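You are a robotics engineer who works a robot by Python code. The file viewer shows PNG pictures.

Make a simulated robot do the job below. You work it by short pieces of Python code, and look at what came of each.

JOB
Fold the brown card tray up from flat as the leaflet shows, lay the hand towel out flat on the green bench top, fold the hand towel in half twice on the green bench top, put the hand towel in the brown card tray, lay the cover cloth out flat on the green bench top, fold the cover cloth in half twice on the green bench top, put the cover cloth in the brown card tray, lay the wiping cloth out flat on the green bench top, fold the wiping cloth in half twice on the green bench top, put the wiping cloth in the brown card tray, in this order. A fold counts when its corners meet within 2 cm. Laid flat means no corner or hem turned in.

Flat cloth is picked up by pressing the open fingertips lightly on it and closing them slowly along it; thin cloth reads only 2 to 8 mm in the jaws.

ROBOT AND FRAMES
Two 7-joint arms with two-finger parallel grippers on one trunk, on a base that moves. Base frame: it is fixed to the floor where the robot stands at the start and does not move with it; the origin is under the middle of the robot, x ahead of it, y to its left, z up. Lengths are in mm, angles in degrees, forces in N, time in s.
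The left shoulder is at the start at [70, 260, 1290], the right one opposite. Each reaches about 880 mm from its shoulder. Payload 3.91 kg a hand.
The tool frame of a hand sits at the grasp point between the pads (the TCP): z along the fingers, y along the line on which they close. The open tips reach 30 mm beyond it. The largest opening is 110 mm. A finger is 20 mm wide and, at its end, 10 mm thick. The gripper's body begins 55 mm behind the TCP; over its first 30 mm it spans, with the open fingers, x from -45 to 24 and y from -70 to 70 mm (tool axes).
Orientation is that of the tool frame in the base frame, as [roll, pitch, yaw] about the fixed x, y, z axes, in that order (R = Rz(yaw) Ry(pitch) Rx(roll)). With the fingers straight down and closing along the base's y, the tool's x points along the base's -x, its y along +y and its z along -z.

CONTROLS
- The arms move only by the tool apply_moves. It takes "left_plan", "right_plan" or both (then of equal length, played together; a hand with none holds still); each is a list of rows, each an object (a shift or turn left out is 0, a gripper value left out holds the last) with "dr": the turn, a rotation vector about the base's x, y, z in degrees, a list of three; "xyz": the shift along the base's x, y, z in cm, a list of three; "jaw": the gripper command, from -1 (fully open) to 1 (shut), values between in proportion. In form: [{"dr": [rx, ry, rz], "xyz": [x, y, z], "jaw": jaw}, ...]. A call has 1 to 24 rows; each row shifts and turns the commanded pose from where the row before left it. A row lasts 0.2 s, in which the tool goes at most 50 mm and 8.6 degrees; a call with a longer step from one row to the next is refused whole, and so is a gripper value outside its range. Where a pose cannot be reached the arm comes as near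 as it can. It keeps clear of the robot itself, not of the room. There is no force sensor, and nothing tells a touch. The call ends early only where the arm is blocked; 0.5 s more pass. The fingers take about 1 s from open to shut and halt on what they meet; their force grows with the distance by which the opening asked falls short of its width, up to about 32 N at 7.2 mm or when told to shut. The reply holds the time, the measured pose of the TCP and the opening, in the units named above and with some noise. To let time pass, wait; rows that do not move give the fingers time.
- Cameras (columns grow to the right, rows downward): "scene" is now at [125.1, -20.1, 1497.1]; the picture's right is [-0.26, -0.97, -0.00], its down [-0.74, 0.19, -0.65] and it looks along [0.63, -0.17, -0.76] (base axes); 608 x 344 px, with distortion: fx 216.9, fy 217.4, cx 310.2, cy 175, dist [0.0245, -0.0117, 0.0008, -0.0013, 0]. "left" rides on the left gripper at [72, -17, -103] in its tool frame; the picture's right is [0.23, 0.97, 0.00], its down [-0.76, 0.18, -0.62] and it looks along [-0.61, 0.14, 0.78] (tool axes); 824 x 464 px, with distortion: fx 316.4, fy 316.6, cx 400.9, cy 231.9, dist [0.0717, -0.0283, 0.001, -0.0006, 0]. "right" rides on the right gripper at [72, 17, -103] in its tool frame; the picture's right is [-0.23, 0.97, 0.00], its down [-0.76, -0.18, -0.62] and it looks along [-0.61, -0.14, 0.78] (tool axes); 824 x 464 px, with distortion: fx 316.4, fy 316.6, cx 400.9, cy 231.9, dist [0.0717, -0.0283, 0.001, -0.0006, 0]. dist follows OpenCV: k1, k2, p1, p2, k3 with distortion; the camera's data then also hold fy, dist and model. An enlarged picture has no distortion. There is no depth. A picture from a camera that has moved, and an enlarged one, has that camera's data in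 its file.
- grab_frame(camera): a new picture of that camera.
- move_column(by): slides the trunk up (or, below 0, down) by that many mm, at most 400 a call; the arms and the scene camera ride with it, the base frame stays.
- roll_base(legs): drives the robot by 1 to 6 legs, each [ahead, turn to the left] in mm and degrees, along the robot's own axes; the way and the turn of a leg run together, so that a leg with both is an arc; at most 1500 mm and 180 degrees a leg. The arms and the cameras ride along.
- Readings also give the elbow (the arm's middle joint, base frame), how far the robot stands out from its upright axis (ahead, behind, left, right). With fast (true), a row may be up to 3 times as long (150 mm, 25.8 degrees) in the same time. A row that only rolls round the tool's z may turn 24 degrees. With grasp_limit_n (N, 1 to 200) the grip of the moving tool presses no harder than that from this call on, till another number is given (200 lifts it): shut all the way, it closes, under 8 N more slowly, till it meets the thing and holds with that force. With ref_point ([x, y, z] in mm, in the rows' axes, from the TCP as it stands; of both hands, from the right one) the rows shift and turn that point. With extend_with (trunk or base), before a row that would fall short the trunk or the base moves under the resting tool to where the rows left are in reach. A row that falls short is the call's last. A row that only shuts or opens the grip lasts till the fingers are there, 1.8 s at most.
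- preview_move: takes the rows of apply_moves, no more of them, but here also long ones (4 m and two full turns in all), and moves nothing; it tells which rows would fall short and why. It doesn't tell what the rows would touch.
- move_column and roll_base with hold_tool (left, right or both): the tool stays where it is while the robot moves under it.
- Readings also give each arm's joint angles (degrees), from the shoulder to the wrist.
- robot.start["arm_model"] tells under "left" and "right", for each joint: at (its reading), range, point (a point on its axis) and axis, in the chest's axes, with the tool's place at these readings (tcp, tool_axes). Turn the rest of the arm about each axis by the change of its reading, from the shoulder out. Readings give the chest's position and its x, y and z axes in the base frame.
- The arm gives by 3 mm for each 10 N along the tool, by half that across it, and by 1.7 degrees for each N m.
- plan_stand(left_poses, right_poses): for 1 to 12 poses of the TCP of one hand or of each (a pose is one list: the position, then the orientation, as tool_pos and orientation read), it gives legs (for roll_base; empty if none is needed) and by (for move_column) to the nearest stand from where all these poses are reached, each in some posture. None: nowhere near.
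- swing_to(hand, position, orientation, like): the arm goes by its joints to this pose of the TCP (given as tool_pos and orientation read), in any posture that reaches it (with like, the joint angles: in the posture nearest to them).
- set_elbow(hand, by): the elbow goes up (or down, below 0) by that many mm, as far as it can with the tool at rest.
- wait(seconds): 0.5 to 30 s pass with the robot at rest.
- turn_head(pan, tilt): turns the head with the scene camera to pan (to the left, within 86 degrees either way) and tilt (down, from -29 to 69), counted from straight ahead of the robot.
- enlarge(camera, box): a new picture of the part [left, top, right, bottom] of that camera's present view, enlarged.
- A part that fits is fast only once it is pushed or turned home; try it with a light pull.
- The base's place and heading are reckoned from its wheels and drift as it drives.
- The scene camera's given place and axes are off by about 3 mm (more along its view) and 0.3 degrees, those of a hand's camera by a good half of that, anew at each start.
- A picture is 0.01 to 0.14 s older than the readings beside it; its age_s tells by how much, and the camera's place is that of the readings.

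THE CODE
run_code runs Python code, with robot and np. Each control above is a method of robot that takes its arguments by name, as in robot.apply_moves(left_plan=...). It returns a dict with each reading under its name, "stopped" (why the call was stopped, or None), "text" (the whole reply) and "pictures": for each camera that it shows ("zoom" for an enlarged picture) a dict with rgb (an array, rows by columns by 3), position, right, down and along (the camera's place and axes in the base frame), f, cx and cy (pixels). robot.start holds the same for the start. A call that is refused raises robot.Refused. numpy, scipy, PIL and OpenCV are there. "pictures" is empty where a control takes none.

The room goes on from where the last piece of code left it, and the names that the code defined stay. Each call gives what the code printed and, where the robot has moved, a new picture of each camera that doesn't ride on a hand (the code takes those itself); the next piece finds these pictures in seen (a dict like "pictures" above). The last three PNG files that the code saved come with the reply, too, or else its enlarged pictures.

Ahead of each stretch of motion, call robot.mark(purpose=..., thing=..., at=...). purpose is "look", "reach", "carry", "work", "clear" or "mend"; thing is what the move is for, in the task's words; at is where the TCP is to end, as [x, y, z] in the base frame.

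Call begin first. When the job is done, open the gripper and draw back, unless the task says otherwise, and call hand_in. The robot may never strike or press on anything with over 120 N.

Request:
begin()

```text
The code runs in /workdir/runs/start0.
time_s: 0.0
left_tool_pos: [311.1, 57.4, 1179.4]
left_orientation: [-179.9, 0.0, -180.0]
left_opening: 110.0
left_joint angles: [117.1, 7.8, -80.8, 136.1, -78.0, 27.3, -136.6]
left_elbow: [404.7, 278.4, 1465.5]
right_tool_pos: [393.9, -654.6, 1172.8]
right_orientation: [-179.9, 0.0, -180.0]
right_opening: 110.1
right_joint angles: [-17.1, 124.8, -3.7, 88.2, -66.8, 33.8, 99.6]
right_elbow: [162.3, -571.3, 1483.0]
trunk travel left (down, up): [-800.0, 140.0]
robot x, y, heading: [-0.9, 1.1, -0.3]
stands out: [489.0, 284.0, 357.0, 725.0]
chest position: [0.6, -0.6, 1289.4]
chest axes: [[1.0, 0.0, -0.0001], [0.0, 1.0, 0.0002], [0.0001, -0.0002, 1.0]]
head pan, tilt: [-14.8, 49.6]
at 0 s; pictures: scene
```

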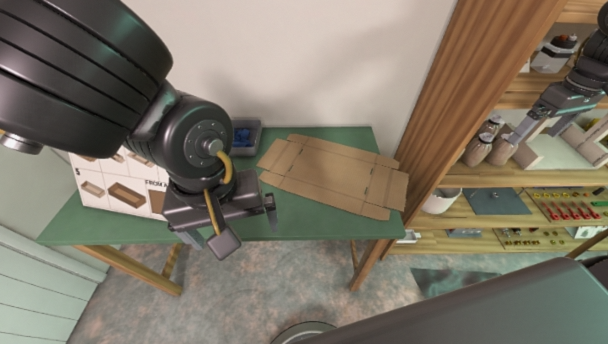

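```python
import cv2, json
from PIL import Image
def save(p,name,scale=1):
    im=Image.fromarray(p['rgb'])
    if scale!=1: im=im.resize((int(im.width*scale),int(im.height*scale)),Image.LANCZOS)
    im.save(name)
print(robot.start.keys())
print(json.dumps(robot.start['arm_model'],default=str))
for c in ['left','right']:
    r=robot.grab_frame(camera=c)
    p=r['pictures'][c]
    print({k:v for k,v in p.items() if k!='rgb'})
    save(p,c+'.png')
r=robot.grab_frame(camera='scene')
p=r['pictures']['scene']; print({k:v for k,v in p.items() if k!='rgb'}); save(p,'scene.png',2)
print(r['text'])
```

```text
dict_keys(['stopped', 'text', 'time_s', 'left_tool_pos', 'left_orientation', 'left_opening', 'left_joint angles', 'left_elbow', 'right_tool_pos', 'right_orientation', 'right_opening', 'right_joint angles', 'right_elbow', 'trunk travel left (down, up)', 'robot x, y, heading', 'stands out', 'chest position', 'chest axes', 'head pan, tilt', 'pictures', 'arm_model'])
{"left": {"at": [117.07, 7.83, -80.81, 136.08, -78.01, 27.29, -136.59], "range": [[-66.0, 170.0], [-23.0, 147.0], [-147.0, 147.0], [2.0, 144.0], [-84.0, 84.0], [-115.0, 115.0], [-172.0, 172.0]], "point": [[69.8, 188.1, 0.0], [69.8, 260.5, 0.0], [170.0, 275.9, 51.2], [405.1, 281.8, 177.0], [285.2, 82.6, 148.6], [311.0, 58.1, 79.8], [311.0, 58.0, 24.8]], "axis": [[0.0, -1.0, 0.0002], [-0.4552, 0.0002, 0.8904], [-0.8821, -0.1364, -0.4509], [0.4688, -0.1585, -0.869], [-0.6457, 0.6098, -0.4595], [0.687, 0.7267, -0.001], [-0.0001, 0.0015, 1.0]], "slides": [false, false, false, false, false, false, false], "tcp": [311.1, 57.8, -110.2], "tool_axes": [[-1.0, -0.0003, -0.0001], [-0.0003, 1.0, -0.0015], [0.0001, -0.0015, -1.0]]}, "right": {"at": [-17.14, 124.77, -3.73, 88.19, -66.77, 33.77, 99.62], "range": [[-66.0, 170.0],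 [-23.0, 147.0], [-147.0, 147.0], [2.0, 144.0], [-84.0, 84.0], [-115.0, 115.0], [-172.0, 172.0]], "point": [[69.8, -187.5, 0.1], [69.8, -259.8, 0.1], [88.9, -353.1, 62.0], [162.5, -571.8, 195.7], [385.5, -611.9, 136.9], [392.7, -654.3, 72.5], [392.7, -654.3, 17.5]], "axis": [[0.0, -1.0, 0.0002], [-0.9557, 0.0001, 0.2945], [0.1679, -0.8214, 0.5451], [0.3036, 0.5692, 0.7641], [0.1382, -0.8198, 0.5558], [0.986, 0.1665, 0.0004], [0.0003, 0.0003, -1.0]], "slides": [false, false, false, false, false, false, false], "tcp": [392.8, -654.3, -117.5], "tool_axes": [[-1.0, 0.0005, -0.0003], [0.0005, 1.0, 0.0003], [0.0003, 0.0003, -1.0]]}}
{'position': array([ 239.9,   40.3, 1282.1]), 'right': array([-2.268e-01,  9.740e-01, -7.000e-04]), 'down': array([0.7619, 0.1779, 0.6227]), 'along': array([ 0.6066,  0.1407, -0.7824]), 'f': 316.4, 'cx': 400.9, 'cy': 231.9, 'fy': 316.6, 'dist': array([ 0.0717, -0.0283,  0.001 , -0.0006,  0.    ]), 'model': 'radial', 'age_s': 0.025}
{'position': array([ 321.1, -637.1, 1273.8]), 'right': array([0.2282, 0.9736, 0.    ]), 'down': array([ 0.7632, -0.179 ,  0.6209]), 'along': array([ 0.6046, -0.1416, -0.7839]), 'f': 316.4, 'cx': 400.9, 'cy': 231.9, 'fy': 316.6, 'dist': array([ 0.0717, -0.0283,  0.001 , -0.0006,  0.    ]), 'model': 'radial', 'age_s': 0.03}
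{'position': array([ 125.1,  -20.1, 1497.1]), 'right': array([-2.551e-01, -9.669e-01, -2.000e-04]), 'down': array([-0.7359,  0.1943, -0.6486]), 'along': array([ 0.6271, -0.1653, -0.7612]), 'f': 216.9, 'cx': 310.2, 'cy': 175.0, 'fy': 217.4, 'dist': array([ 0.0245, -0.0117,  0.0008, -0.0013,  0.    ]), 'model': 'radial', 'age_s': 0.026}
taken
at 0 s; pictures: left.png, right.png, scene.png
```

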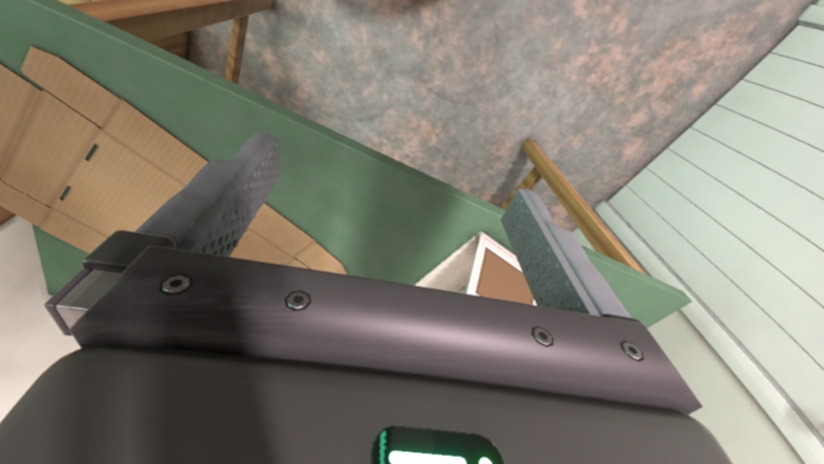

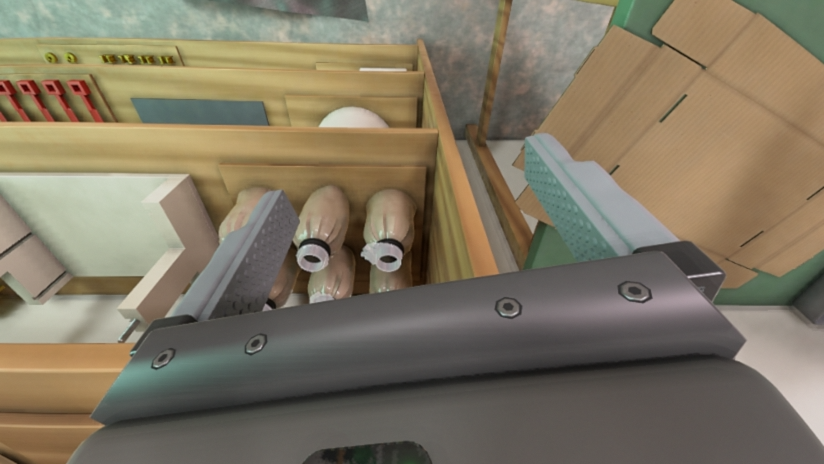

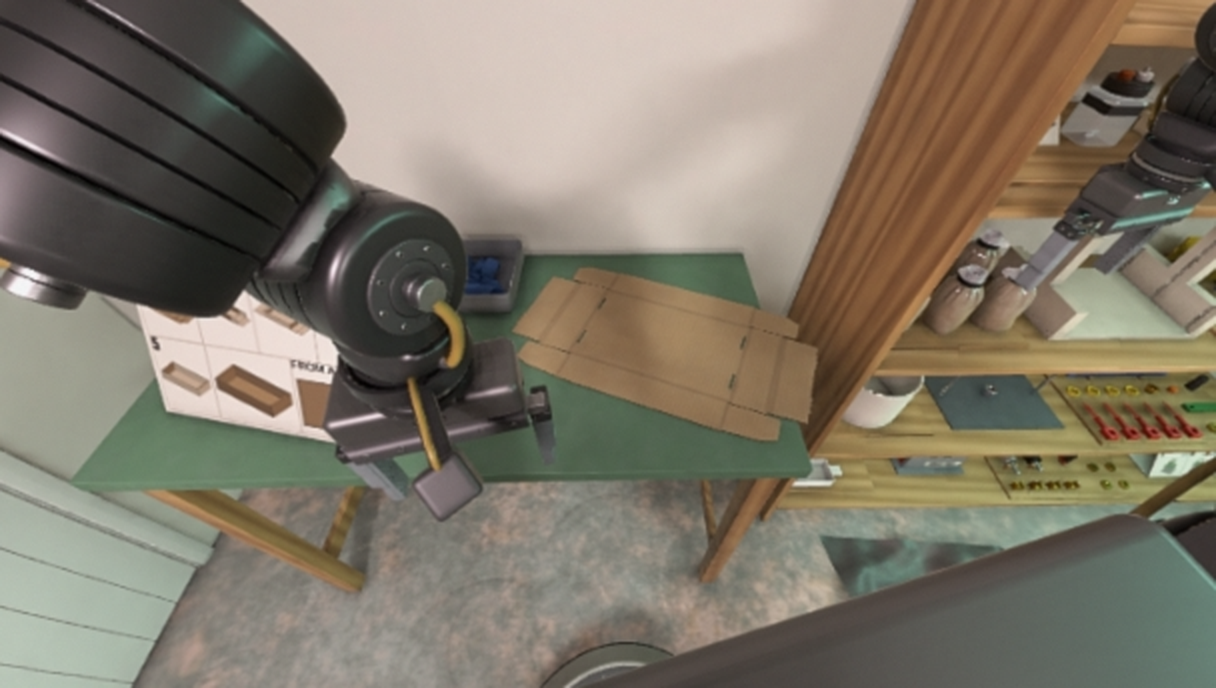

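```python
from scipy.spatial.transform import Rotation as Rot
def ray(p,u,v):
    f=p['f']; fy=p.get('fy',f)
    if 'dist' in p and p['dist'] is not None and np.any(np.array(p['dist'])!=0):
        K=np.array([[f,0,p['cx']],[0,fy,p['cy']],[0,0,1.]])
        x,y=cv2.undistortPointsIter(np.array([[[u,v]]],float),K,np.array(p['dist'],float),None,None,(3,100,1e-9))[0,0]
    else:
        x=(u-p['cx'])/f; y=(v-p['cy'])/fy
    d=np.array(p['along'])+x*np.array(p['right'])+y*np.array(p['down'])
    return np.array(p['position'],float), d/np.linalg.norm(d)
def onz(p,u,v,z):
    o,d=ray(p,u,v); return o+d*(z-o[2])/d[2]
def proj(p,P):
    P=np.atleast_2d(np.array(P,float))-np.array(p['position'])
    c=np.stack([P@np.array(p['right']),P@np.array(p['down']),P@np.array(p['along'])],1)
    K=np.array([[p['f'],0,p['cx']],[0,p.get('fy',p['f']),p['cy']],[0,0,1.]])
    D=np.array(p.get('dist',np.zeros(5)) if p.get('dist',None) is not None else np.zeros(5),float)
    uv,_=cv2.projectPoints(c,np.zeros(3),np.zeros(3),K,D)
    return uv[:,0,:]
def tri(obs):
    A=np.zeros((3,3));b=np.zeros(3);rs=[]
    for p,u,v in obs:
        o,d=ray(p,u,v);M=np.eye(3)-np.outer(d,d);A+=M;b+=M@o;rs.append((o,M))
    X=np.linalg.solve(A,b)
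    return X,[round(float(np.linalg.norm(M@(X-o))),1) for o,M in rs]
np.set_printoptions(precision=1,suppress=True)
S0=p
L0=robot.grab_frame(camera='left')['pictures']['left']
R0=robot.grab_frame(camera='right')['pictures']['right']
z1=robot.enlarge(camera='scene',box=[245,115,425,230])['pictures']['zoom']; save(z1,'z1.png')
print({k:v for k,v in z1.items() if k!='rgb'},z1['rgb'].shape)
z2=robot.enlarge(camera='scene',box=[50,120,200,230])['pictures']['zoom']; save(z2,'z2.png')
z3=robot.enlarge(camera='right',box=[500,0,824,320])['pictures']['zoom']; save(z3,'z3.png')
```

```text
{'position': array([ 125.1,  -20.1, 1497.1]), 'right': array([-0.3, -1. , -0. ]), 'down': array([-0.7,  0.2, -0.6]), 'along': array([ 0.6, -0.2, -0.8]), 'f': 654.4, 'cx': 229.4, 'cy': 180.2, 'age_s': 0.026} (346, 608, 3)
at 0 s; pictures: z1.png, z2.png, z3.png
```

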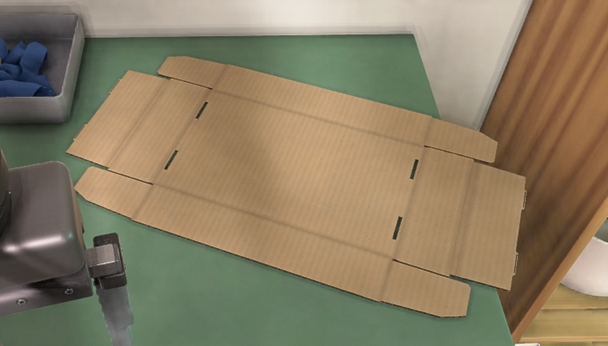

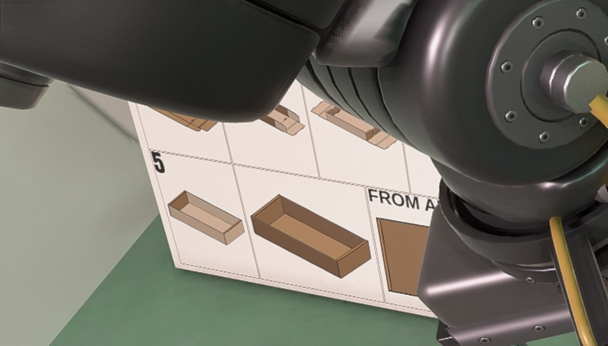

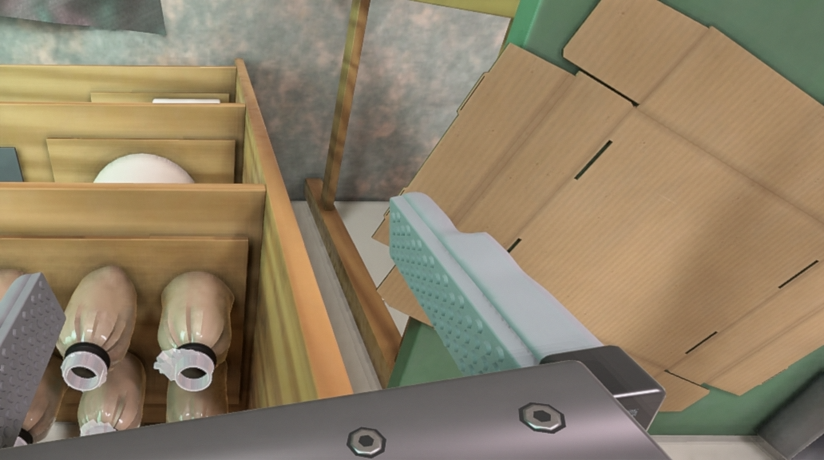

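```python
for a,b in [((395,239),(611,141)),((401,217),(576,178)),((393,259),(637,105)),((165,169),(818,261)),((176,150),(780,288)),((196,119),(717,333)),((207,102),(686,353)),((510,291),(512,43)),((381,301),(711,27))]:
    print(tri([(z1,*a),(z3,*b)]))
```

```text
(array([ 513.5, -326.7,  857.1]), [0.6, 0.6])
(array([ 542.2, -347.7,  856.6]), [0.4, 0.4])
(array([ 488. , -313.1,  856. ]), [0.2, 0.2])
(array([693.3, -82.9, 856. ]), [0.0, 0.0])
(array([ 722.6, -103.7,  856. ]), [0.3, 0.3])
(array([ 775.7, -143.1,  855.5]), [0.9, 0.9])
(array([ 802.9, -165.7,  856.2]), [0.5, 0.5])
(array([ 416. , -422.4,  856.5]), [1.7, 1.7])
(array([ 440.2, -277.1,  856.5]), [0.8, 0.8])
at 0 s; pictures: none, as the robot has not moved
```

```python
def topview(p,z,x0,x1,y0,y1,s=1.0,name=None,grid=50,T=None):
    # image up = +x, left = +y ; T optional (R2x2,t) from local to base
    H=int((x1-x0)*s);W=int((y1-y0)*s)
    xs=x1-(np.arange(H)+.5)/s; ys=y1-(np.arange(W)+.5)/s
    X,Y=np.meshgrid(xs,ys,indexing='ij')
    P=np.stack([X.ravel(),Y.ravel()],1)
    if T is not None: P=P@T[0].T+T[1]
    P=np.c_[P,np.full(len(P),z)]-np.array(p['position'])
    cz=P@np.array(p['along']); x=(P@np.array(p['right']))/cz; y=(P@np.array(p['down']))/cz
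    D=p.get('dist',None)
    if D is not None:
        r2=x*x+y*y; k=1+D[0]*r2+D[1]*r2*r2
        xd=x*k+2*D[2]*x*y+D[3]*(r2+2*x*x); yd=y*k+D[2]*(r2+2*y*y)+2*D[3]*x*y
        bad=r2>3.5
    else: xd,yd=x,y; bad=cz<0
    u=p['f']*xd+p['cx']; v=p.get('fy',p['f'])*yd+p['cy']
    u[(cz<=0)|bad]=-10
    im=cv2.remap(p['rgb'],u.reshape(H,W).astype('f4'),v.reshape(H,W).astype('f4'),cv2.INTER_CUBIC)
    im=np.ascontiguousarray(im)
    if grid:
        ov=im.copy()
        for gx in range(int(np.ceil(x0/grid))*grid,int(x1)+1,grid):
            r=int((x1-gx)*s); cv2.line(ov,(0,r),(W,r),(255,255,255),1)
        for gy in range(int(np.ceil(y0/grid))*grid,int(y1)+1,grid):
            c=int((y1-gy)*s); cv2.line(ov,(c,0),(c,H),(255,255,255),1)
        im=cv2.addWeighted(im,.78,ov,.22,0)
        for gx in range(int(np.ceil(x0/grid))*grid,int(x1)+1,grid):
            cv2.putText(im,str(gx),(2,int((x1-gx)*s)-2),0,.38,(255,255,0),1)
        for gy in range(int(np.ceil(y0/grid))*grid,int(y1)+1,grid):
            cv2.putText(im,str(gy),(int((y1-gy)*s)+2,H-4),0,.38,(255,255,0),1)
    if name: Image.fromarray(im).save(name)
    return im
topview(S0,855,200,1200,-650,900,0.8,'top.png',100)
topview(z1,856,330,1000,-600,100,1.5,'top2.png',50)
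for n,uv in dict(FL=(38,242),FR=(405,237),BR=(371,127),BLmid=(262,127)).items(): print(n,onz(S0,*uv,854))
```

```text
FL [608.5 711.9 854. ]
FR [ 334.3 -381.4  854. ]
BR [ 871.9 -518.2  854. ]
BLmid [1004.8  -13.8  854. ]
at 0 s; pictures: top.png, top2.png
```

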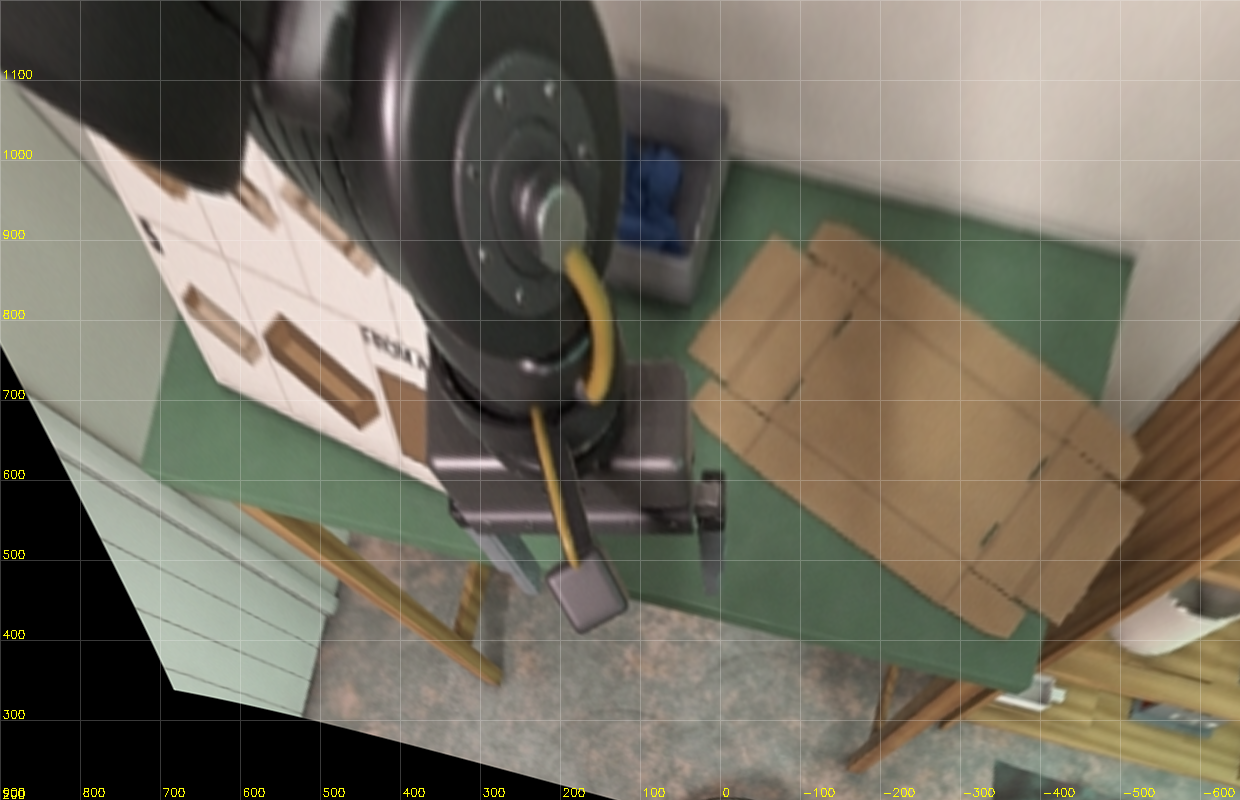

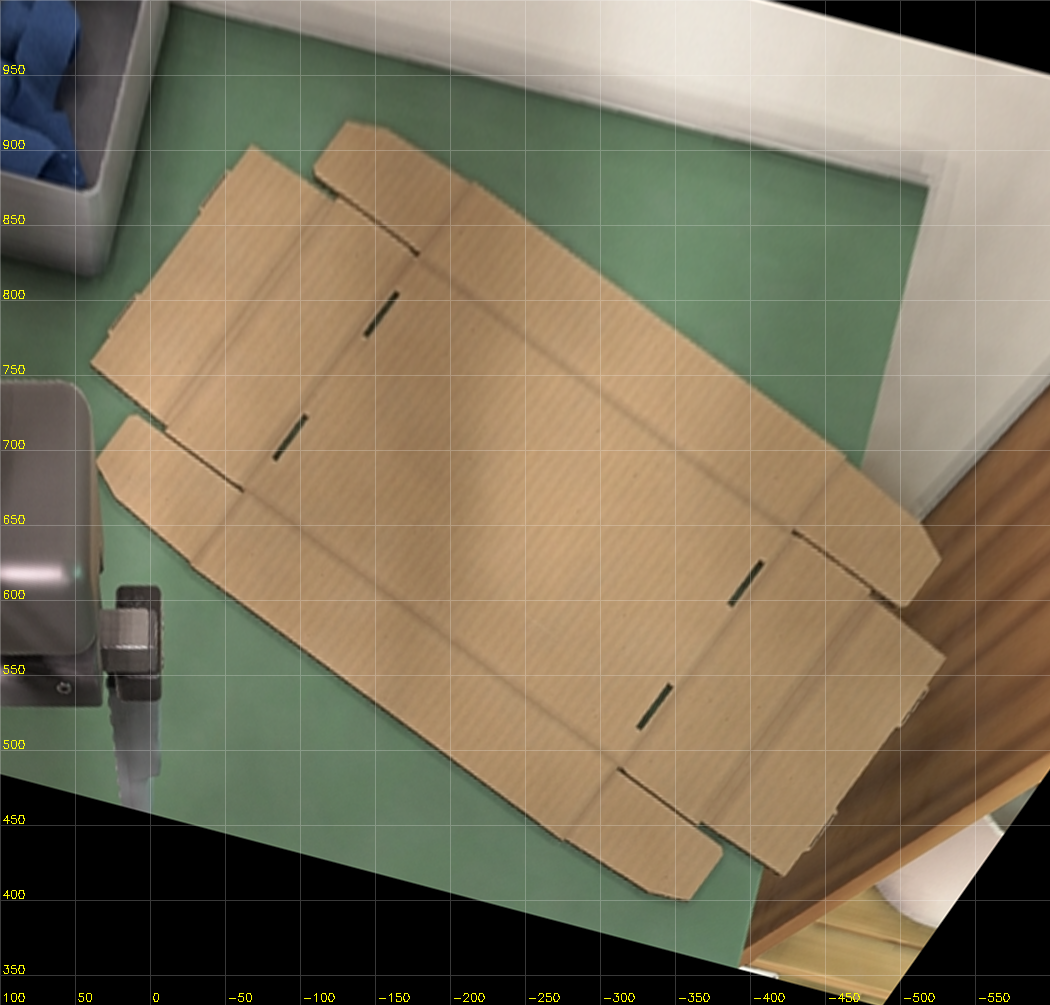

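```python
AM=robot.start['arm_model']
from scipy.optimize import least_squares
def fk(hand,q,chest=None,ax=None,full=False):
    m=AM[hand]; R=np.eye(3); t=np.zeros(3); pts=[]
    for i in range(7):
        a=np.array(m['axis'][i]); a=a/np.linalg.norm(a); p=np.array(m['point'][i])
        pts.append(R@p+t)
        Ri=Rot.from_rotvec(a*np.radians(q[i]-m['at'][i])).as_matrix()
        t=t+R@(p-Ri@p); R=R@Ri
    P=R@np.array(m['tcp'])+t; Rt=R@np.array(m['tool_axes']).T
    if chest is not None:
        A=np.array(ax).T; P=A@P+chest; Rt=A@Rt; pts=[A@x+chest for x in pts]
    return (P,Rt,np.array(pts)) if full else (P,Rt)
st=robot.start
for h in ['left','right']:
    P,Rt,pts=fk(h,st[h+'_joint angles'],np.array(st['chest position']),st['chest axes'],True); print(P,pts)
    print(np.round(fk(h,[0,0,0,0,0,0,0],full=True)[2]),fk(h,[0,0,0,0,0,0,0]))
z4=robot.enlarge(camera='scene',box=[330,100,530,300])['pictures']['zoom']; save(z4,'z4.png',2)
z5=robot.enlarge(camera='scene',box=[215,105,285,170])['pictures']['zoom']; save(z5,'z5.png',2)
z6=robot.enlarge(camera='left',box=[0,30,230,260])['pictures']['zoom']; save(z6,'z6.png',2)
```

```text
[ 311.5   57.2 1179.3] [[  70.4  187.5 1289.4]
 [  70.4  259.9 1289.4]
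 [ 170.6  275.2 1340.7]
 [ 405.6  281.  1466.6]
 [ 285.6   81.9 1438.1]
 [ 311.4   57.4 1369.3]
 [ 311.4   57.3 1314.3]]
[[  70.  188.    0.]
 [  70.  260.   -0.]
 [  70.  260. -114.]
 [ 101.  260. -378.]
 [  70.  260. -611.]
 [  70.  260. -688.]
 [  70.  260. -743.]] (array([  69.9,  260.4, -878.1]), array([[-1., -0.,  0.],
       [-0.,  1., -0.],
       [-0., -0., -1.]]))
[ 393.5 -654.7 1172.2] [[  70.4 -188.1 1289.5]
 [  70.4 -260.4 1289.4]
 [  89.5 -353.7 1351.4]
 [ 163.  -572.3 1485.2]
 [ 386.1 -612.3 1426.6]
 [ 393.4 -654.7 1362.2]
 [ 393.4 -654.7 1307.2]]
[[  70. -188.    0.]
 [  70. -260.    0.]
 [  70. -260. -113.]
 [ 101. -260. -378.]
 [  70. -260. -610.]
 [  70. -260. -688.]
 [  70. -260. -743.]] (array([  70.2, -259.9, -877.8]), array([[-1., -0.,  0.],
       [-0.,  1., -0.],
       [-0., -0., -1.]]))
at 0 s; pictures: z4.png, z5.png, z6.png
```

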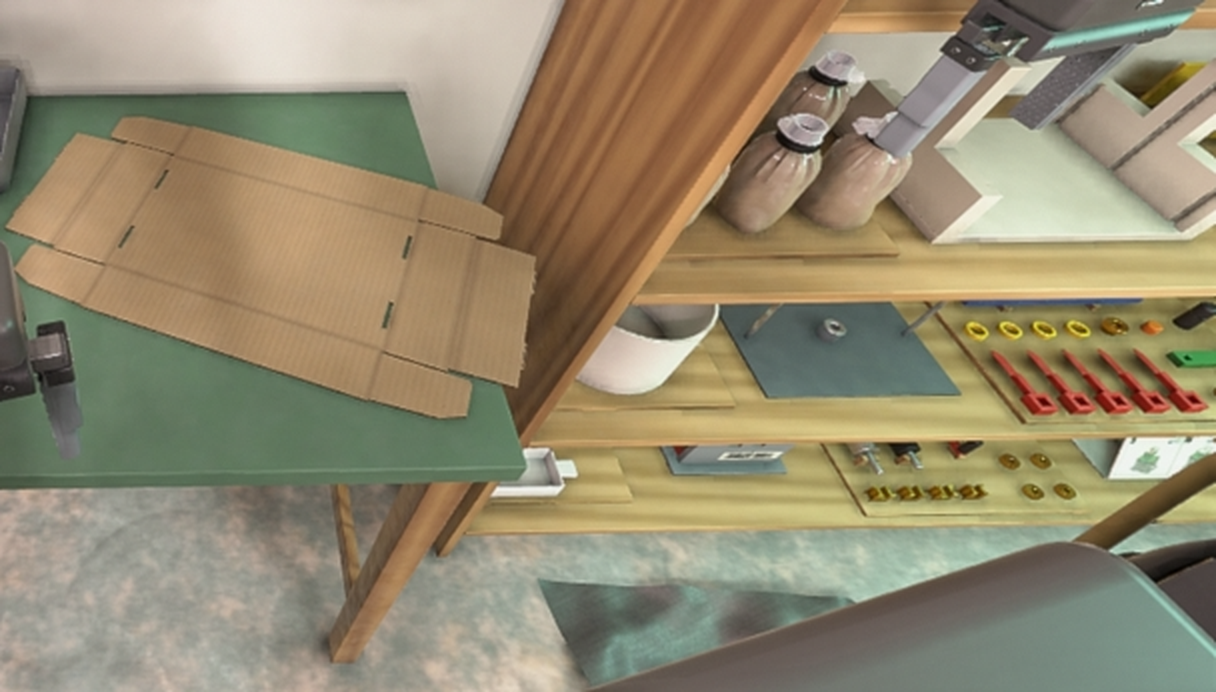

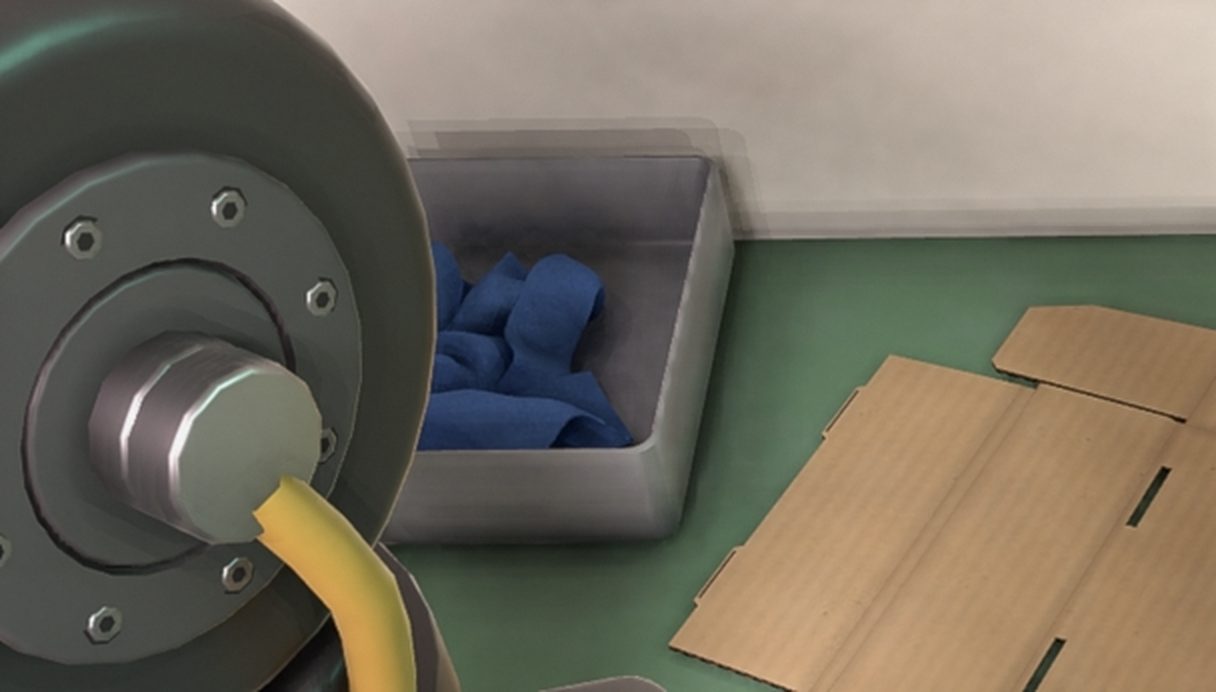

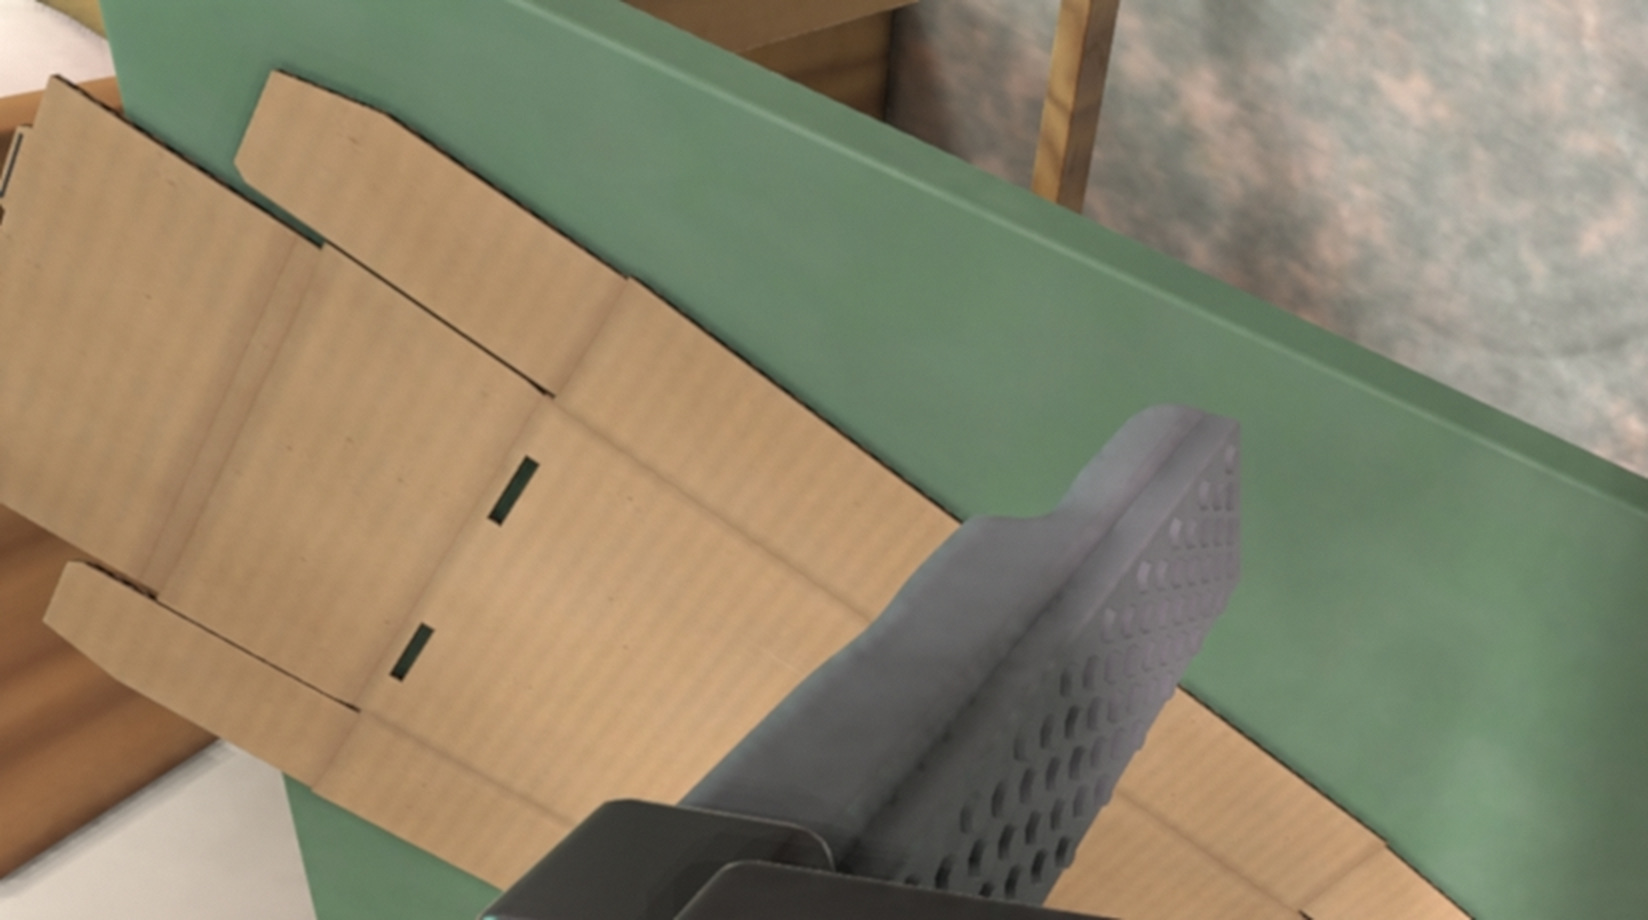

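```python
print('shelf foot',onz(z4,222,278,0), 'leg foot',onz(z4,172,330,0))
print('shelf bottom in right cam',onz(z3,240,62,100), onz(z3,250,65,0))
# line of shelf's front edge: plane through scene camera & vertical
for uv in [(260,225),(320,145),(420,15)]:
    o,d=ray(z4,*uv); print(np.degrees(np.arctan2(d[1],d[0])))
for uv in [(245,65),(285,200),(350,390)]:
    o,d=ray(z3,*uv); print(np.degrees(np.arctan2(d[1],d[0])))
r=robot.preview_move(left_plan=[{'xyz':[0,40,-3]}]); print(r['text'])
print(r.keys())
```

```text
shelf foot [ 500.  -624.1    0. ] leg foot [ 378.2 -365.6    0. ]
shelf bottom in right cam [ 493.1 -613.   100. ] [ 519.5 -588.6    0. ]
-58.14660229851322
-58.46852420560409
-58.95991272127991
10.629331751192577
8.822438294396537
9.5287773115921
left hand would fall short: row 1 (row 1: joint 3, 4 at its end (1 is at the shoulder); short by 318.0 mm and 0.0 degrees; another posture of the arm reaches the last pose; with extend_with the robot looks for a place from which the rows are in reach)
dict_keys(['stopped', 'text', 'left hand would fall short', 'pictures'])
at 0 s; pictures: scene
```

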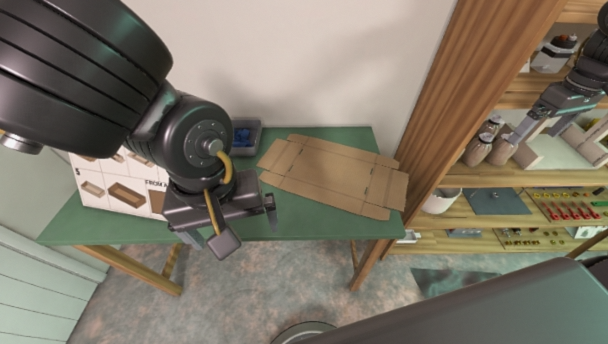

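```python
def Rm(o): return Rot.from_euler('xyz',o,degrees=True).as_matrix()
def eul(R): return Rot.from_matrix(R).as_euler('xyz',degrees=True)
cur=dict(robot.start)
def ik(hand,P,R,q0,chest=None,ax=None,w=0.02,qpref=None):
    chest=np.array(cur['chest position']) if chest is None else chest
    ax=cur['chest axes'] if ax is None else ax
    rg=np.array(AM[hand]['range']); mid=rg.mean(1); half=(rg[:,1]-rg[:,0])/2
    def res(q):
        p,r=fk(hand,q,chest,ax)
        e=[p-P,Rot.from_matrix(r@R.T).as_rotvec()*300]
        if qpref is None: e.append(w*60*((q-mid)/half)**3)
        else: e.append(w*(q-qpref))
        return np.concatenate(e)
    s=least_squares(res,np.clip(q0,rg[:,0]+1,rg[:,1]-1),bounds=(rg[:,0],rg[:,1]),max_nfev=80)
    return s.x,np.linalg.norm(s.fun[:6])
def Rdown(yaw=0):
    return Rot.from_euler('z',yaw,degrees=True).as_matrix()@np.diag([-1.,1,-1])
rng=np.random.default_rng(0)
for P in [(330,430,1130),(350,380,1100),(600,-100,900)]:
  sols=[]
  for k in range(12):
    rg=np.array(AM['left']['range']); q,e=ik('left',np.array(P,float),Rdown(-35),rng.uniform(rg[:,0],rg[:,1]))
    if e<1 and not any(np.abs(q-s).max()<8 for s in sols):
        sols.append(q); print(P,q,round(e,2),fk('left',q,np.array(cur['chest position']),cur['chest axes'],True)[2][3])
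```

```text
(330, 430, 1130) [-14.8 126.9   9.4 138.5 -57.2  16.9 116.6] 0.01 [ 158.9  559.3 1505.5]
(330, 430, 1130) [131.2  -8.4 112.8 138.4  49.6  16.4 107.5] 0.01 [ 363.1  232.5 1529.8]
(330, 430, 1130) [ 147.8   69.8 -134.8  139.4  -84.    19.4  118.2] 0.02 [ 169.4  607.6 1405.7]
(350, 380, 1100) [-31.5 130.2  23.5 140.1 -55.1  10.7 127.7] 0.01 [ 226.9  541.1 1491. ]
(350, 380, 1100) [130.7 -13.  124.6 139.8  45.9   9.9 116.7] 0.01 [ 366.   199.2 1520. ]
(350, 380, 1100) [ 133.5   61.3 -128.6  140.8  -75.5   12.9  129.4] 0.02 [ 231.   580.2 1415.3]
at 0 s; pictures: none, as the robot has not moved
```

```python
I3=np.eye(3).tolist()
def sols_for(h,P,R,zc,n=10):
    out=[]
    rg=np.array(AM[h]['range'])
    for k in range(n):
        q,e=ik(h,np.array(P,float),R,rng.uniform(rg[:,0],rg[:,1]),np.array([0,0,zc]),I3)
        if e<1 and not any(np.abs(q-s).max()<8 for s in out): out.append(q)
    return out
for zc in [1290,1200]:
  for P in [(350,100,885),(450,-50,885),(550,150,885),(620,200,885),(400,200,1150)]:
    for yaw in [0]:
        for q in sols_for('left',P,Rdown(yaw),zc):
            print(zc,P,yaw,q,fk('left',q,np.array([0,0,zc]),I3,True)[2][3])
```

```text
1290 (450, -50, 885) 0 [  90.9  -13.4 -123.8   84.   -56.2    4.3 -171.6] [ 432.2  147.6 1278.8]
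1290 (550, 150, 885) 0 [  84.1   15.8 -110.    80.9  -67.8   -2.3  155.6] [ 438.8  335.7 1241.3]
1290 (620, 200, 885) 0 [  37.3   -1.8  -13.3   71.2   20.5 -109.2   -7.8] [ 322.8  241.5 1007.5]
1290 (620, 200, 885) 0 [  83.3   14.4 -110.1   59.4  -68.     5.2  137.1] [ 439.9  326.5 1236.1]
1290 (620, 200, 885) 0 [  92.   -23.   134.1   65.7   49.9   18.2 -138.6] [ 427.4  133.  1281. ]
1290 (400, 200, 1150) 0 [ 129.2   29.4 -115.6  132.6  -63.6   21.6 -169.4] [ 344.5  421.9 1496.7]
1200 (350, 100, 885) 0 [ 102.5    7.1 -119.   131.1  -61.    -7.7 -151.2] [ 443.   280.7 1267.3]
1200 (450, -50, 885) 0 [ 103.5  -12.  -120.3   92.5  -56.4   11.9 -165.5] [ 427.9  155.4 1270.2]
1200 (620, 200, 885) 0 [ 105.9  -23.   142.1   75.6   47.9   24.6 -145.2] [ 418.7  130.  1273.9]
1200 (620, 200, 885) 0 [  96.1   16.1 -116.4   70.1  -68.5   13.7  145.3] [ 440.6  338.5 1225.8]
1200 (400, 200, 1150) 0 [ 158.7   16.9 -144.6  127.6  -33.4   38.4 -172. ] [ 226.5  353.2 1533.3]
at 0 s; pictures: none, as the robot has not moved
```

```python
def axes_at(hand,q):
    m=AM[hand]; R=np.eye(3); out=[]
    for i in range(7):
        a=np.array(m['axis'][i]); a=a/np.linalg.norm(a); out.append(R@a)
        R=R@Rot.from_rotvec(a*np.radians(q[i]-m['at'][i])).as_matrix()
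    return np.array(out)
for h in ['left','right']: print(np.round(axes_at(h,[0]*7),2).tolist())
def fkJ(hand,q,chest,ax):
    P,Rt,pts=fk(hand,q,chest,ax,True); a=axes_at(hand,q)@np.array(ax)
    J=np.r_[np.cross(a,P-pts).T,a.T*300]*np.pi/180
    return P,Rt,pts,J
def ik(hand,P,R,q0,chest=None,ax=None,iters=60,center=0.3,qpref=None):
    chest=np.array(cur['chest position']) if chest is None else chest
    ax=cur['chest axes'] if ax is None else ax
    rg=np.array(AM[hand]['range']); mid=rg.mean(1); half=(rg[:,1]-rg[:,0])/2
    q=np.clip(np.array(q0,float),rg[:,0],rg[:,1])
    for it in range(iters):
        p,r,pts,J=fkJ(hand,q,chest,ax)
        e=np.r_[P-p,Rot.from_matrix(R@r.T).as_rotvec()*300]
        n=np.linalg.norm(e)
        if n>120: e=e*120/n
        Jp=J.T@np.linalg.inv(J@J.T+0.05*np.eye(6))
        g=-((q-mid)/half)**5*30 if qpref is None else (np.array(qpref)-q)*.5
        dq=Jp@e+(center if it<iters-8 else 0)*(np.eye(7)-Jp@J)@g
        m=np.abs(dq).max()
        if m>20: dq*=20/m
        q=np.clip(q+dq,rg[:,0],rg[:,1])
    p,r=fk(hand,q,chest,ax)
    return q,np.linalg.norm(np.r_[P-p,Rot.from_matrix(R@r.T).as_rotvec()*300])
import time
t=time.time()
for zc in [1290,1200]:
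  for P in [(350,100,885),(450,-50,885),(620,200,885),(400,200,1150)]:
    for yaw in [0]:
        for q in sols_for('left',P,Rdown(yaw),zc,14):
            print(zc,P,yaw,q,fk('left',q,np.array([0,0,zc]),I3,True)[2][3])
print(time.time()-t)
```

```text
[[0.0, -1.0, 0.0], [1.0, 0.0, 0.0], [-0.0, 0.0, 1.0], [0.0, -1.0, 0.0], [1.0, 0.0, 0.0], [0.0, -1.0, 0.0], [-0.0, 0.0, 1.0]]
[[0.0, -1.0, 0.0], [-1.0, 0.0, -0.0], [0.0, -0.0, -1.0], [-0.0, -1.0, 0.0], [-1.0, 0.0, -0.0], [-0.0, -1.0, 0.0], [0.0, -0.0, -1.0]]
1290 (350, 100, 885) 0 [  86.4    8.4 -120.   121.5  -65.1  -18.5 -160. ] [ 446.5  288.9 1251.2]
1290 (450, -50, 885) 0 [  92.5  -14.4 -126.5   84.5  -53.2    5.7 -170. ] [ 430.6  142.2 1287.4]
1290 (620, 200, 885) 0 [ 79.4  15.1 -99.4  56.4 -74.3  -1.9 131.9] [ 435.9  329.5 1216.4]
1290 (620, 200, 885) 0 [  39.5   -0.3  -21.1   68.1   40.4 -110.2  -21.9] [ 332.6  247.  1016.2]
1290 (620, 200, 885) 0 [  37.9   -6.9    8.2   69.6  -32.7 -109.7   28.9] [ 325.3  219.1 1012.1]
1290 (400, 200, 1150) 0 [ 126.1   30.6 -110.9  132.6  -68.    21.6 -169.4] [ 351.6  428.  1481.7]
1200 (350, 100, 885) 0 [ 100.     8.4 -115.6  131.1  -65.2   -7.8 -151.3] [ 444.9  288.2 1252.6]
1200 (450, -50, 885) 0 [ 104.2  -12.4 -121.3   92.7  -55.1   12.3 -165. ] [ 426.6  153.5 1273.8]
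1200 (620, 200, 885) 0 [  92.6   17.1 -108.1   67.9  -74.8    8.8  141.6] [ 440.3  343.5 1207.2]
9.814672231674194
at 0 s; pictures: none, as the robot has not moved
```

```python
print('door foot',onz(S0,107,275,0),onz(S0,67,343,0))
q0=np.array(cur['left_joint angles'])
def Rtool(zdir,xhint):
    z=np.array(zdir,float); z/=np.linalg.norm(z); x=np.array(xhint,float); x=x-z*(x@z); x/=np.linalg.norm(x)
    return np.c_[x,np.cross(z,x),z]
for P in [(330,470,1020),(300,500,1000),(350,520,1050)]:
  for yaw in [0,90,180,-90]:
    q,e=ik('left',np.array(P,float),Rdown(yaw),[100,60,-110,130,-60,0,0])
    print(P,yaw,q,round(e,1),fk('left',q,np.array(cur['chest position']),cur['chest axes'],True)[2][3])
```

```text
door foot [ 877.  1134.3    0. ] [ 539.5 1236.1    0. ]
(330, 470, 1020) 0 [ 108.2   80.7 -111.6  131.7  -84.    -0.3  140.4] 9.5 [ 158.8  628.8 1306.5]
(330, 470, 1020) 90 [ 108.3   80.7 -111.7  131.7  -84.    -0.3 -129.6] 9.3 [ 159.   628.8 1306.7]
(330, 470, 1020) 180 [ 108.2   80.7 -111.7  131.7  -84.    -0.3  -39.6] 9.3 [ 159.   628.8 1306.6]
(330, 470, 1020) -90 [ 108.2   80.7 -111.7  131.7  -84.    -0.3   50.4] 9.4 [ 158.8  628.8 1306.6]
(300, 500, 1000) 0 [ 85.3  88.4 -90.7 130.8 -84.   -3.6 132.3] 13.9 [ 111.7  637.4 1285.7]
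(300, 500, 1000) 90 [  86.2   88.4  -91.7  130.8  -84.    -3.6 -137.7] 13.6 [ 111.9  637.4 1285.8]
(300, 500, 1000) 180 [ 85.5  88.4 -90.9 130.8 -84.   -3.6 -47.7] 13.8 [ 111.9  637.4 1285.7]
(300, 500, 1000) -90 [ 85.3  88.4 -90.7 130.8 -84.   -3.6  42.3] 13.9 [ 111.8  637.4 1285.7]
(350, 520, 1050) 0 [ 121.1   82.6 -118.5  121.   -84.     4.5  127.4] 42.6 [ 142.9  631.7 1316. ]
(350, 520, 1050) 90 [ 121.7   82.5 -119.2  121.   -84.     4.5 -142.6] 41.5 [ 143.   631.7 1316.6]
(350, 520, 1050) 180 [ 121.4   82.5 -118.9  121.   -84.     4.5  -52.6] 41.9 [ 143.   631.7 1316.4]
(350, 520, 1050) -90 [ 121.4   82.6 -118.8  121.   -84.     4.5   37.4] 42.2 [ 142.9  631.7 1316.2]
at 0 s; pictures: none, as the robot has not moved
```

```python
def upd(r):
    for k,v in r.items():
        if k not in('pictures','text','stopped'): cur[k]=v
    return r
P=np.array([370,450,1020.]); R=Rtool([0.35,0,-0.94],[1,0,0])
q,e=ik('left',P,R,[100,60,-110,130,-60,0,0]); print(q,e,eul(R))
robot.mark(purpose='look',thing='leaflet and cloths',at=P.tolist())
r=upd(robot.swing_to(hand='left',position=P.tolist(),orientation=eul(R).tolist(),like=q.tolist())); print(r['text'])
S1=robot.grab_frame(camera='scene')['pictures']['scene']; save(S1,'s.png',2)
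z=robot.enlarge(camera='scene',box=[40,90,220,240])['pictures']['zoom']; save(z,'z1.png',2)
zb=robot.enlarge(camera='scene',box=[150,95,280,175])['pictures']['zoom']; save(zb,'z2.png',2)
```

```text
[ 87.8  85.  -92.  138.4 -74.6 -19.4 -39.2] 1.5898762407418742e-13 [180.  -20.4   0. ]
time_s: 3.2
left_tool_pos: [369.0, 449.5, 1020.6]
left_orientation: [180.0, -20.5, -0.1]
left_opening: 110.0
left_joint angles: [88.1, 85.0, -91.8, 138.5, -74.9, -19.1, -39.1]
left_elbow: [132.1, 633.6, 1285.9]
right_tool_pos: [394.0, -654.6, 1172.6]
right_orientation: [-179.9, 0.0, -180.0]
right_opening: 110.1
right_joint angles: [-17.0, 125.0, -3.8, 88.0, -66.9, 34.1, 99.5]
right_elbow: [163.1, -572.9, 1481.6]
trunk travel left (down, up): [-800.0, 140.0]
robot x, y, heading: [-0.9, 1.1, -0.3]
stands out: [438.0, 284.0, 704.0, 725.0]
chest position: [1.3, 0.6, 1287.6]
chest axes: [[1.0, 0.0, -0.0003], [0.0, 1.0, 0.0002], [0.0003, -0.0002, 1.0]]
head pan, tilt: [-14.8, 49.6]
at 3 s; pictures: scene, s.png, z1.png, z2.png
```

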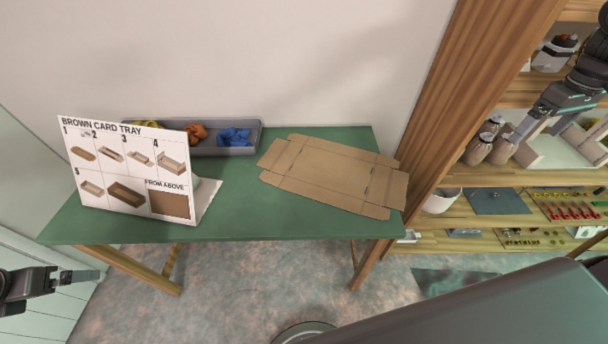

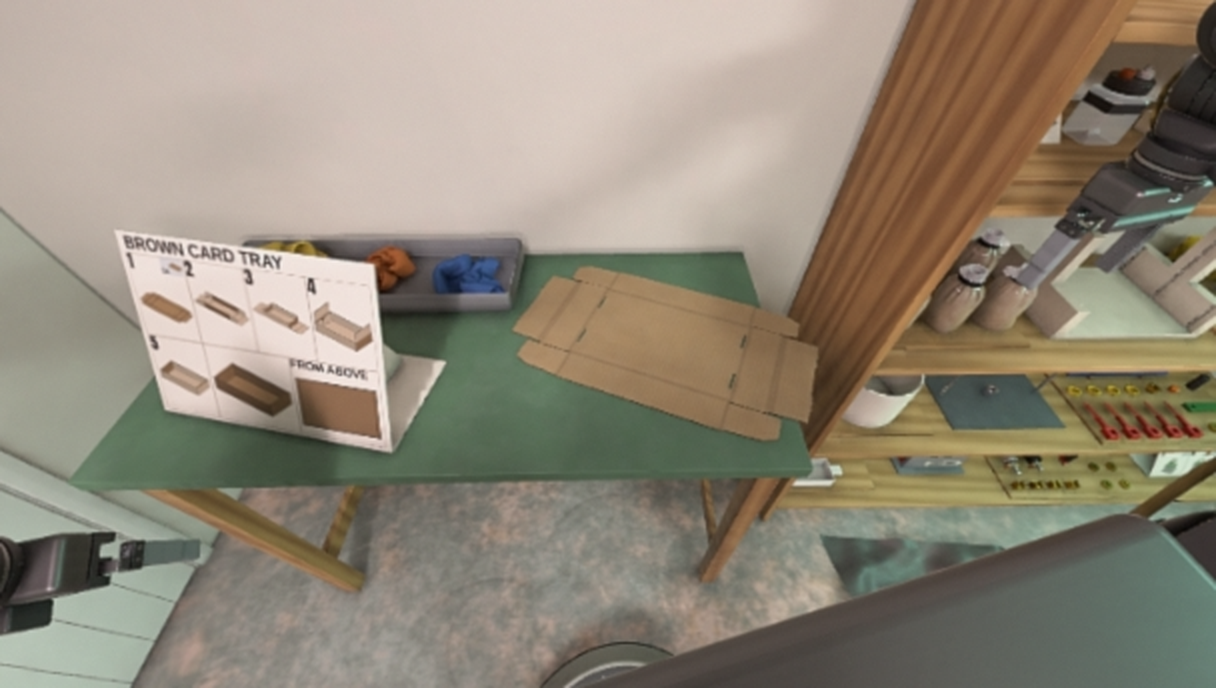

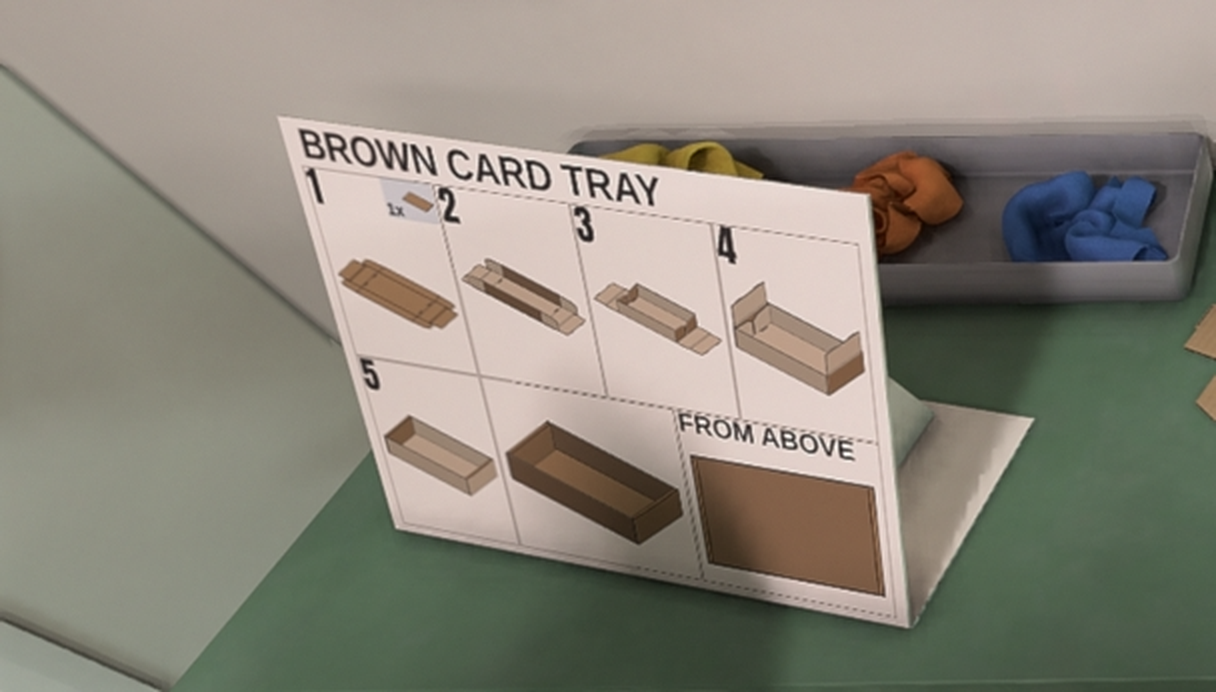

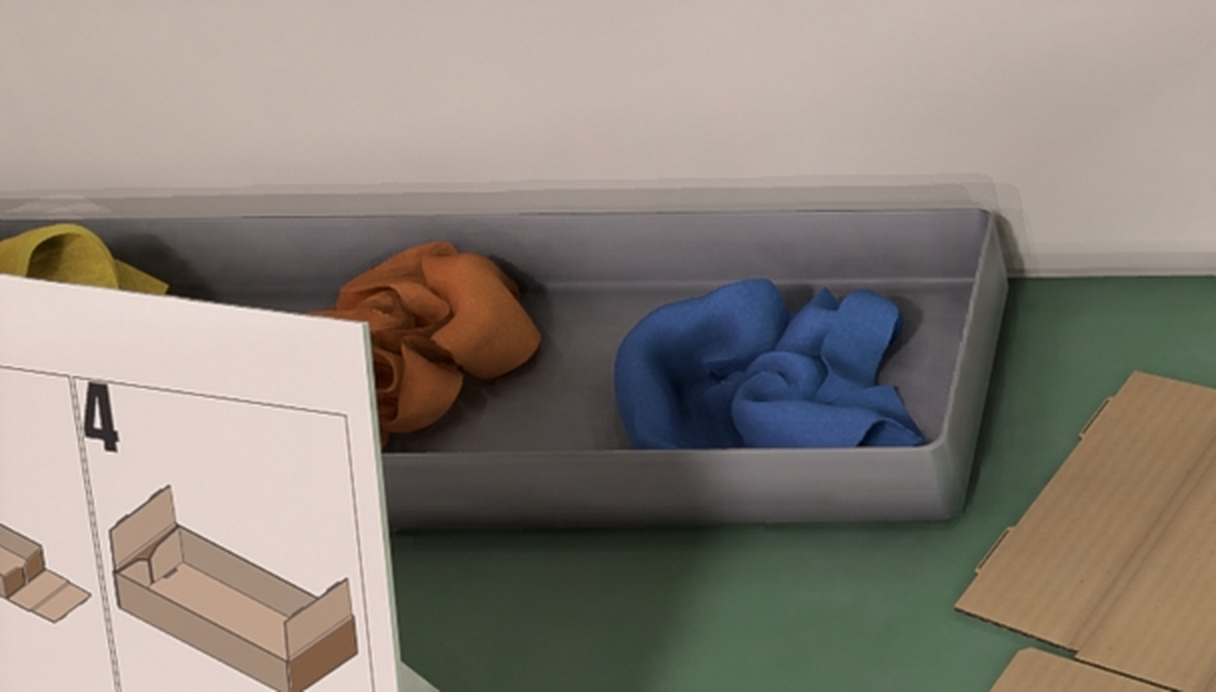

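```python
def zoom(cam,box,name=None,s=1):
    z=robot.enlarge(camera=cam,box=[int(round(b)) for b in box])['pictures']['zoom']
    if name: save(z,name,s)
    return z
zoom('scene',[55,125,135,180],'a.png',2)
zoom('scene',[120,128,200,183],'b.png',2)
zoom('scene',[170,110,260,160],'c.png',2)
```

```text
at 3 s; pictures: a.png, b.png, c.png
```

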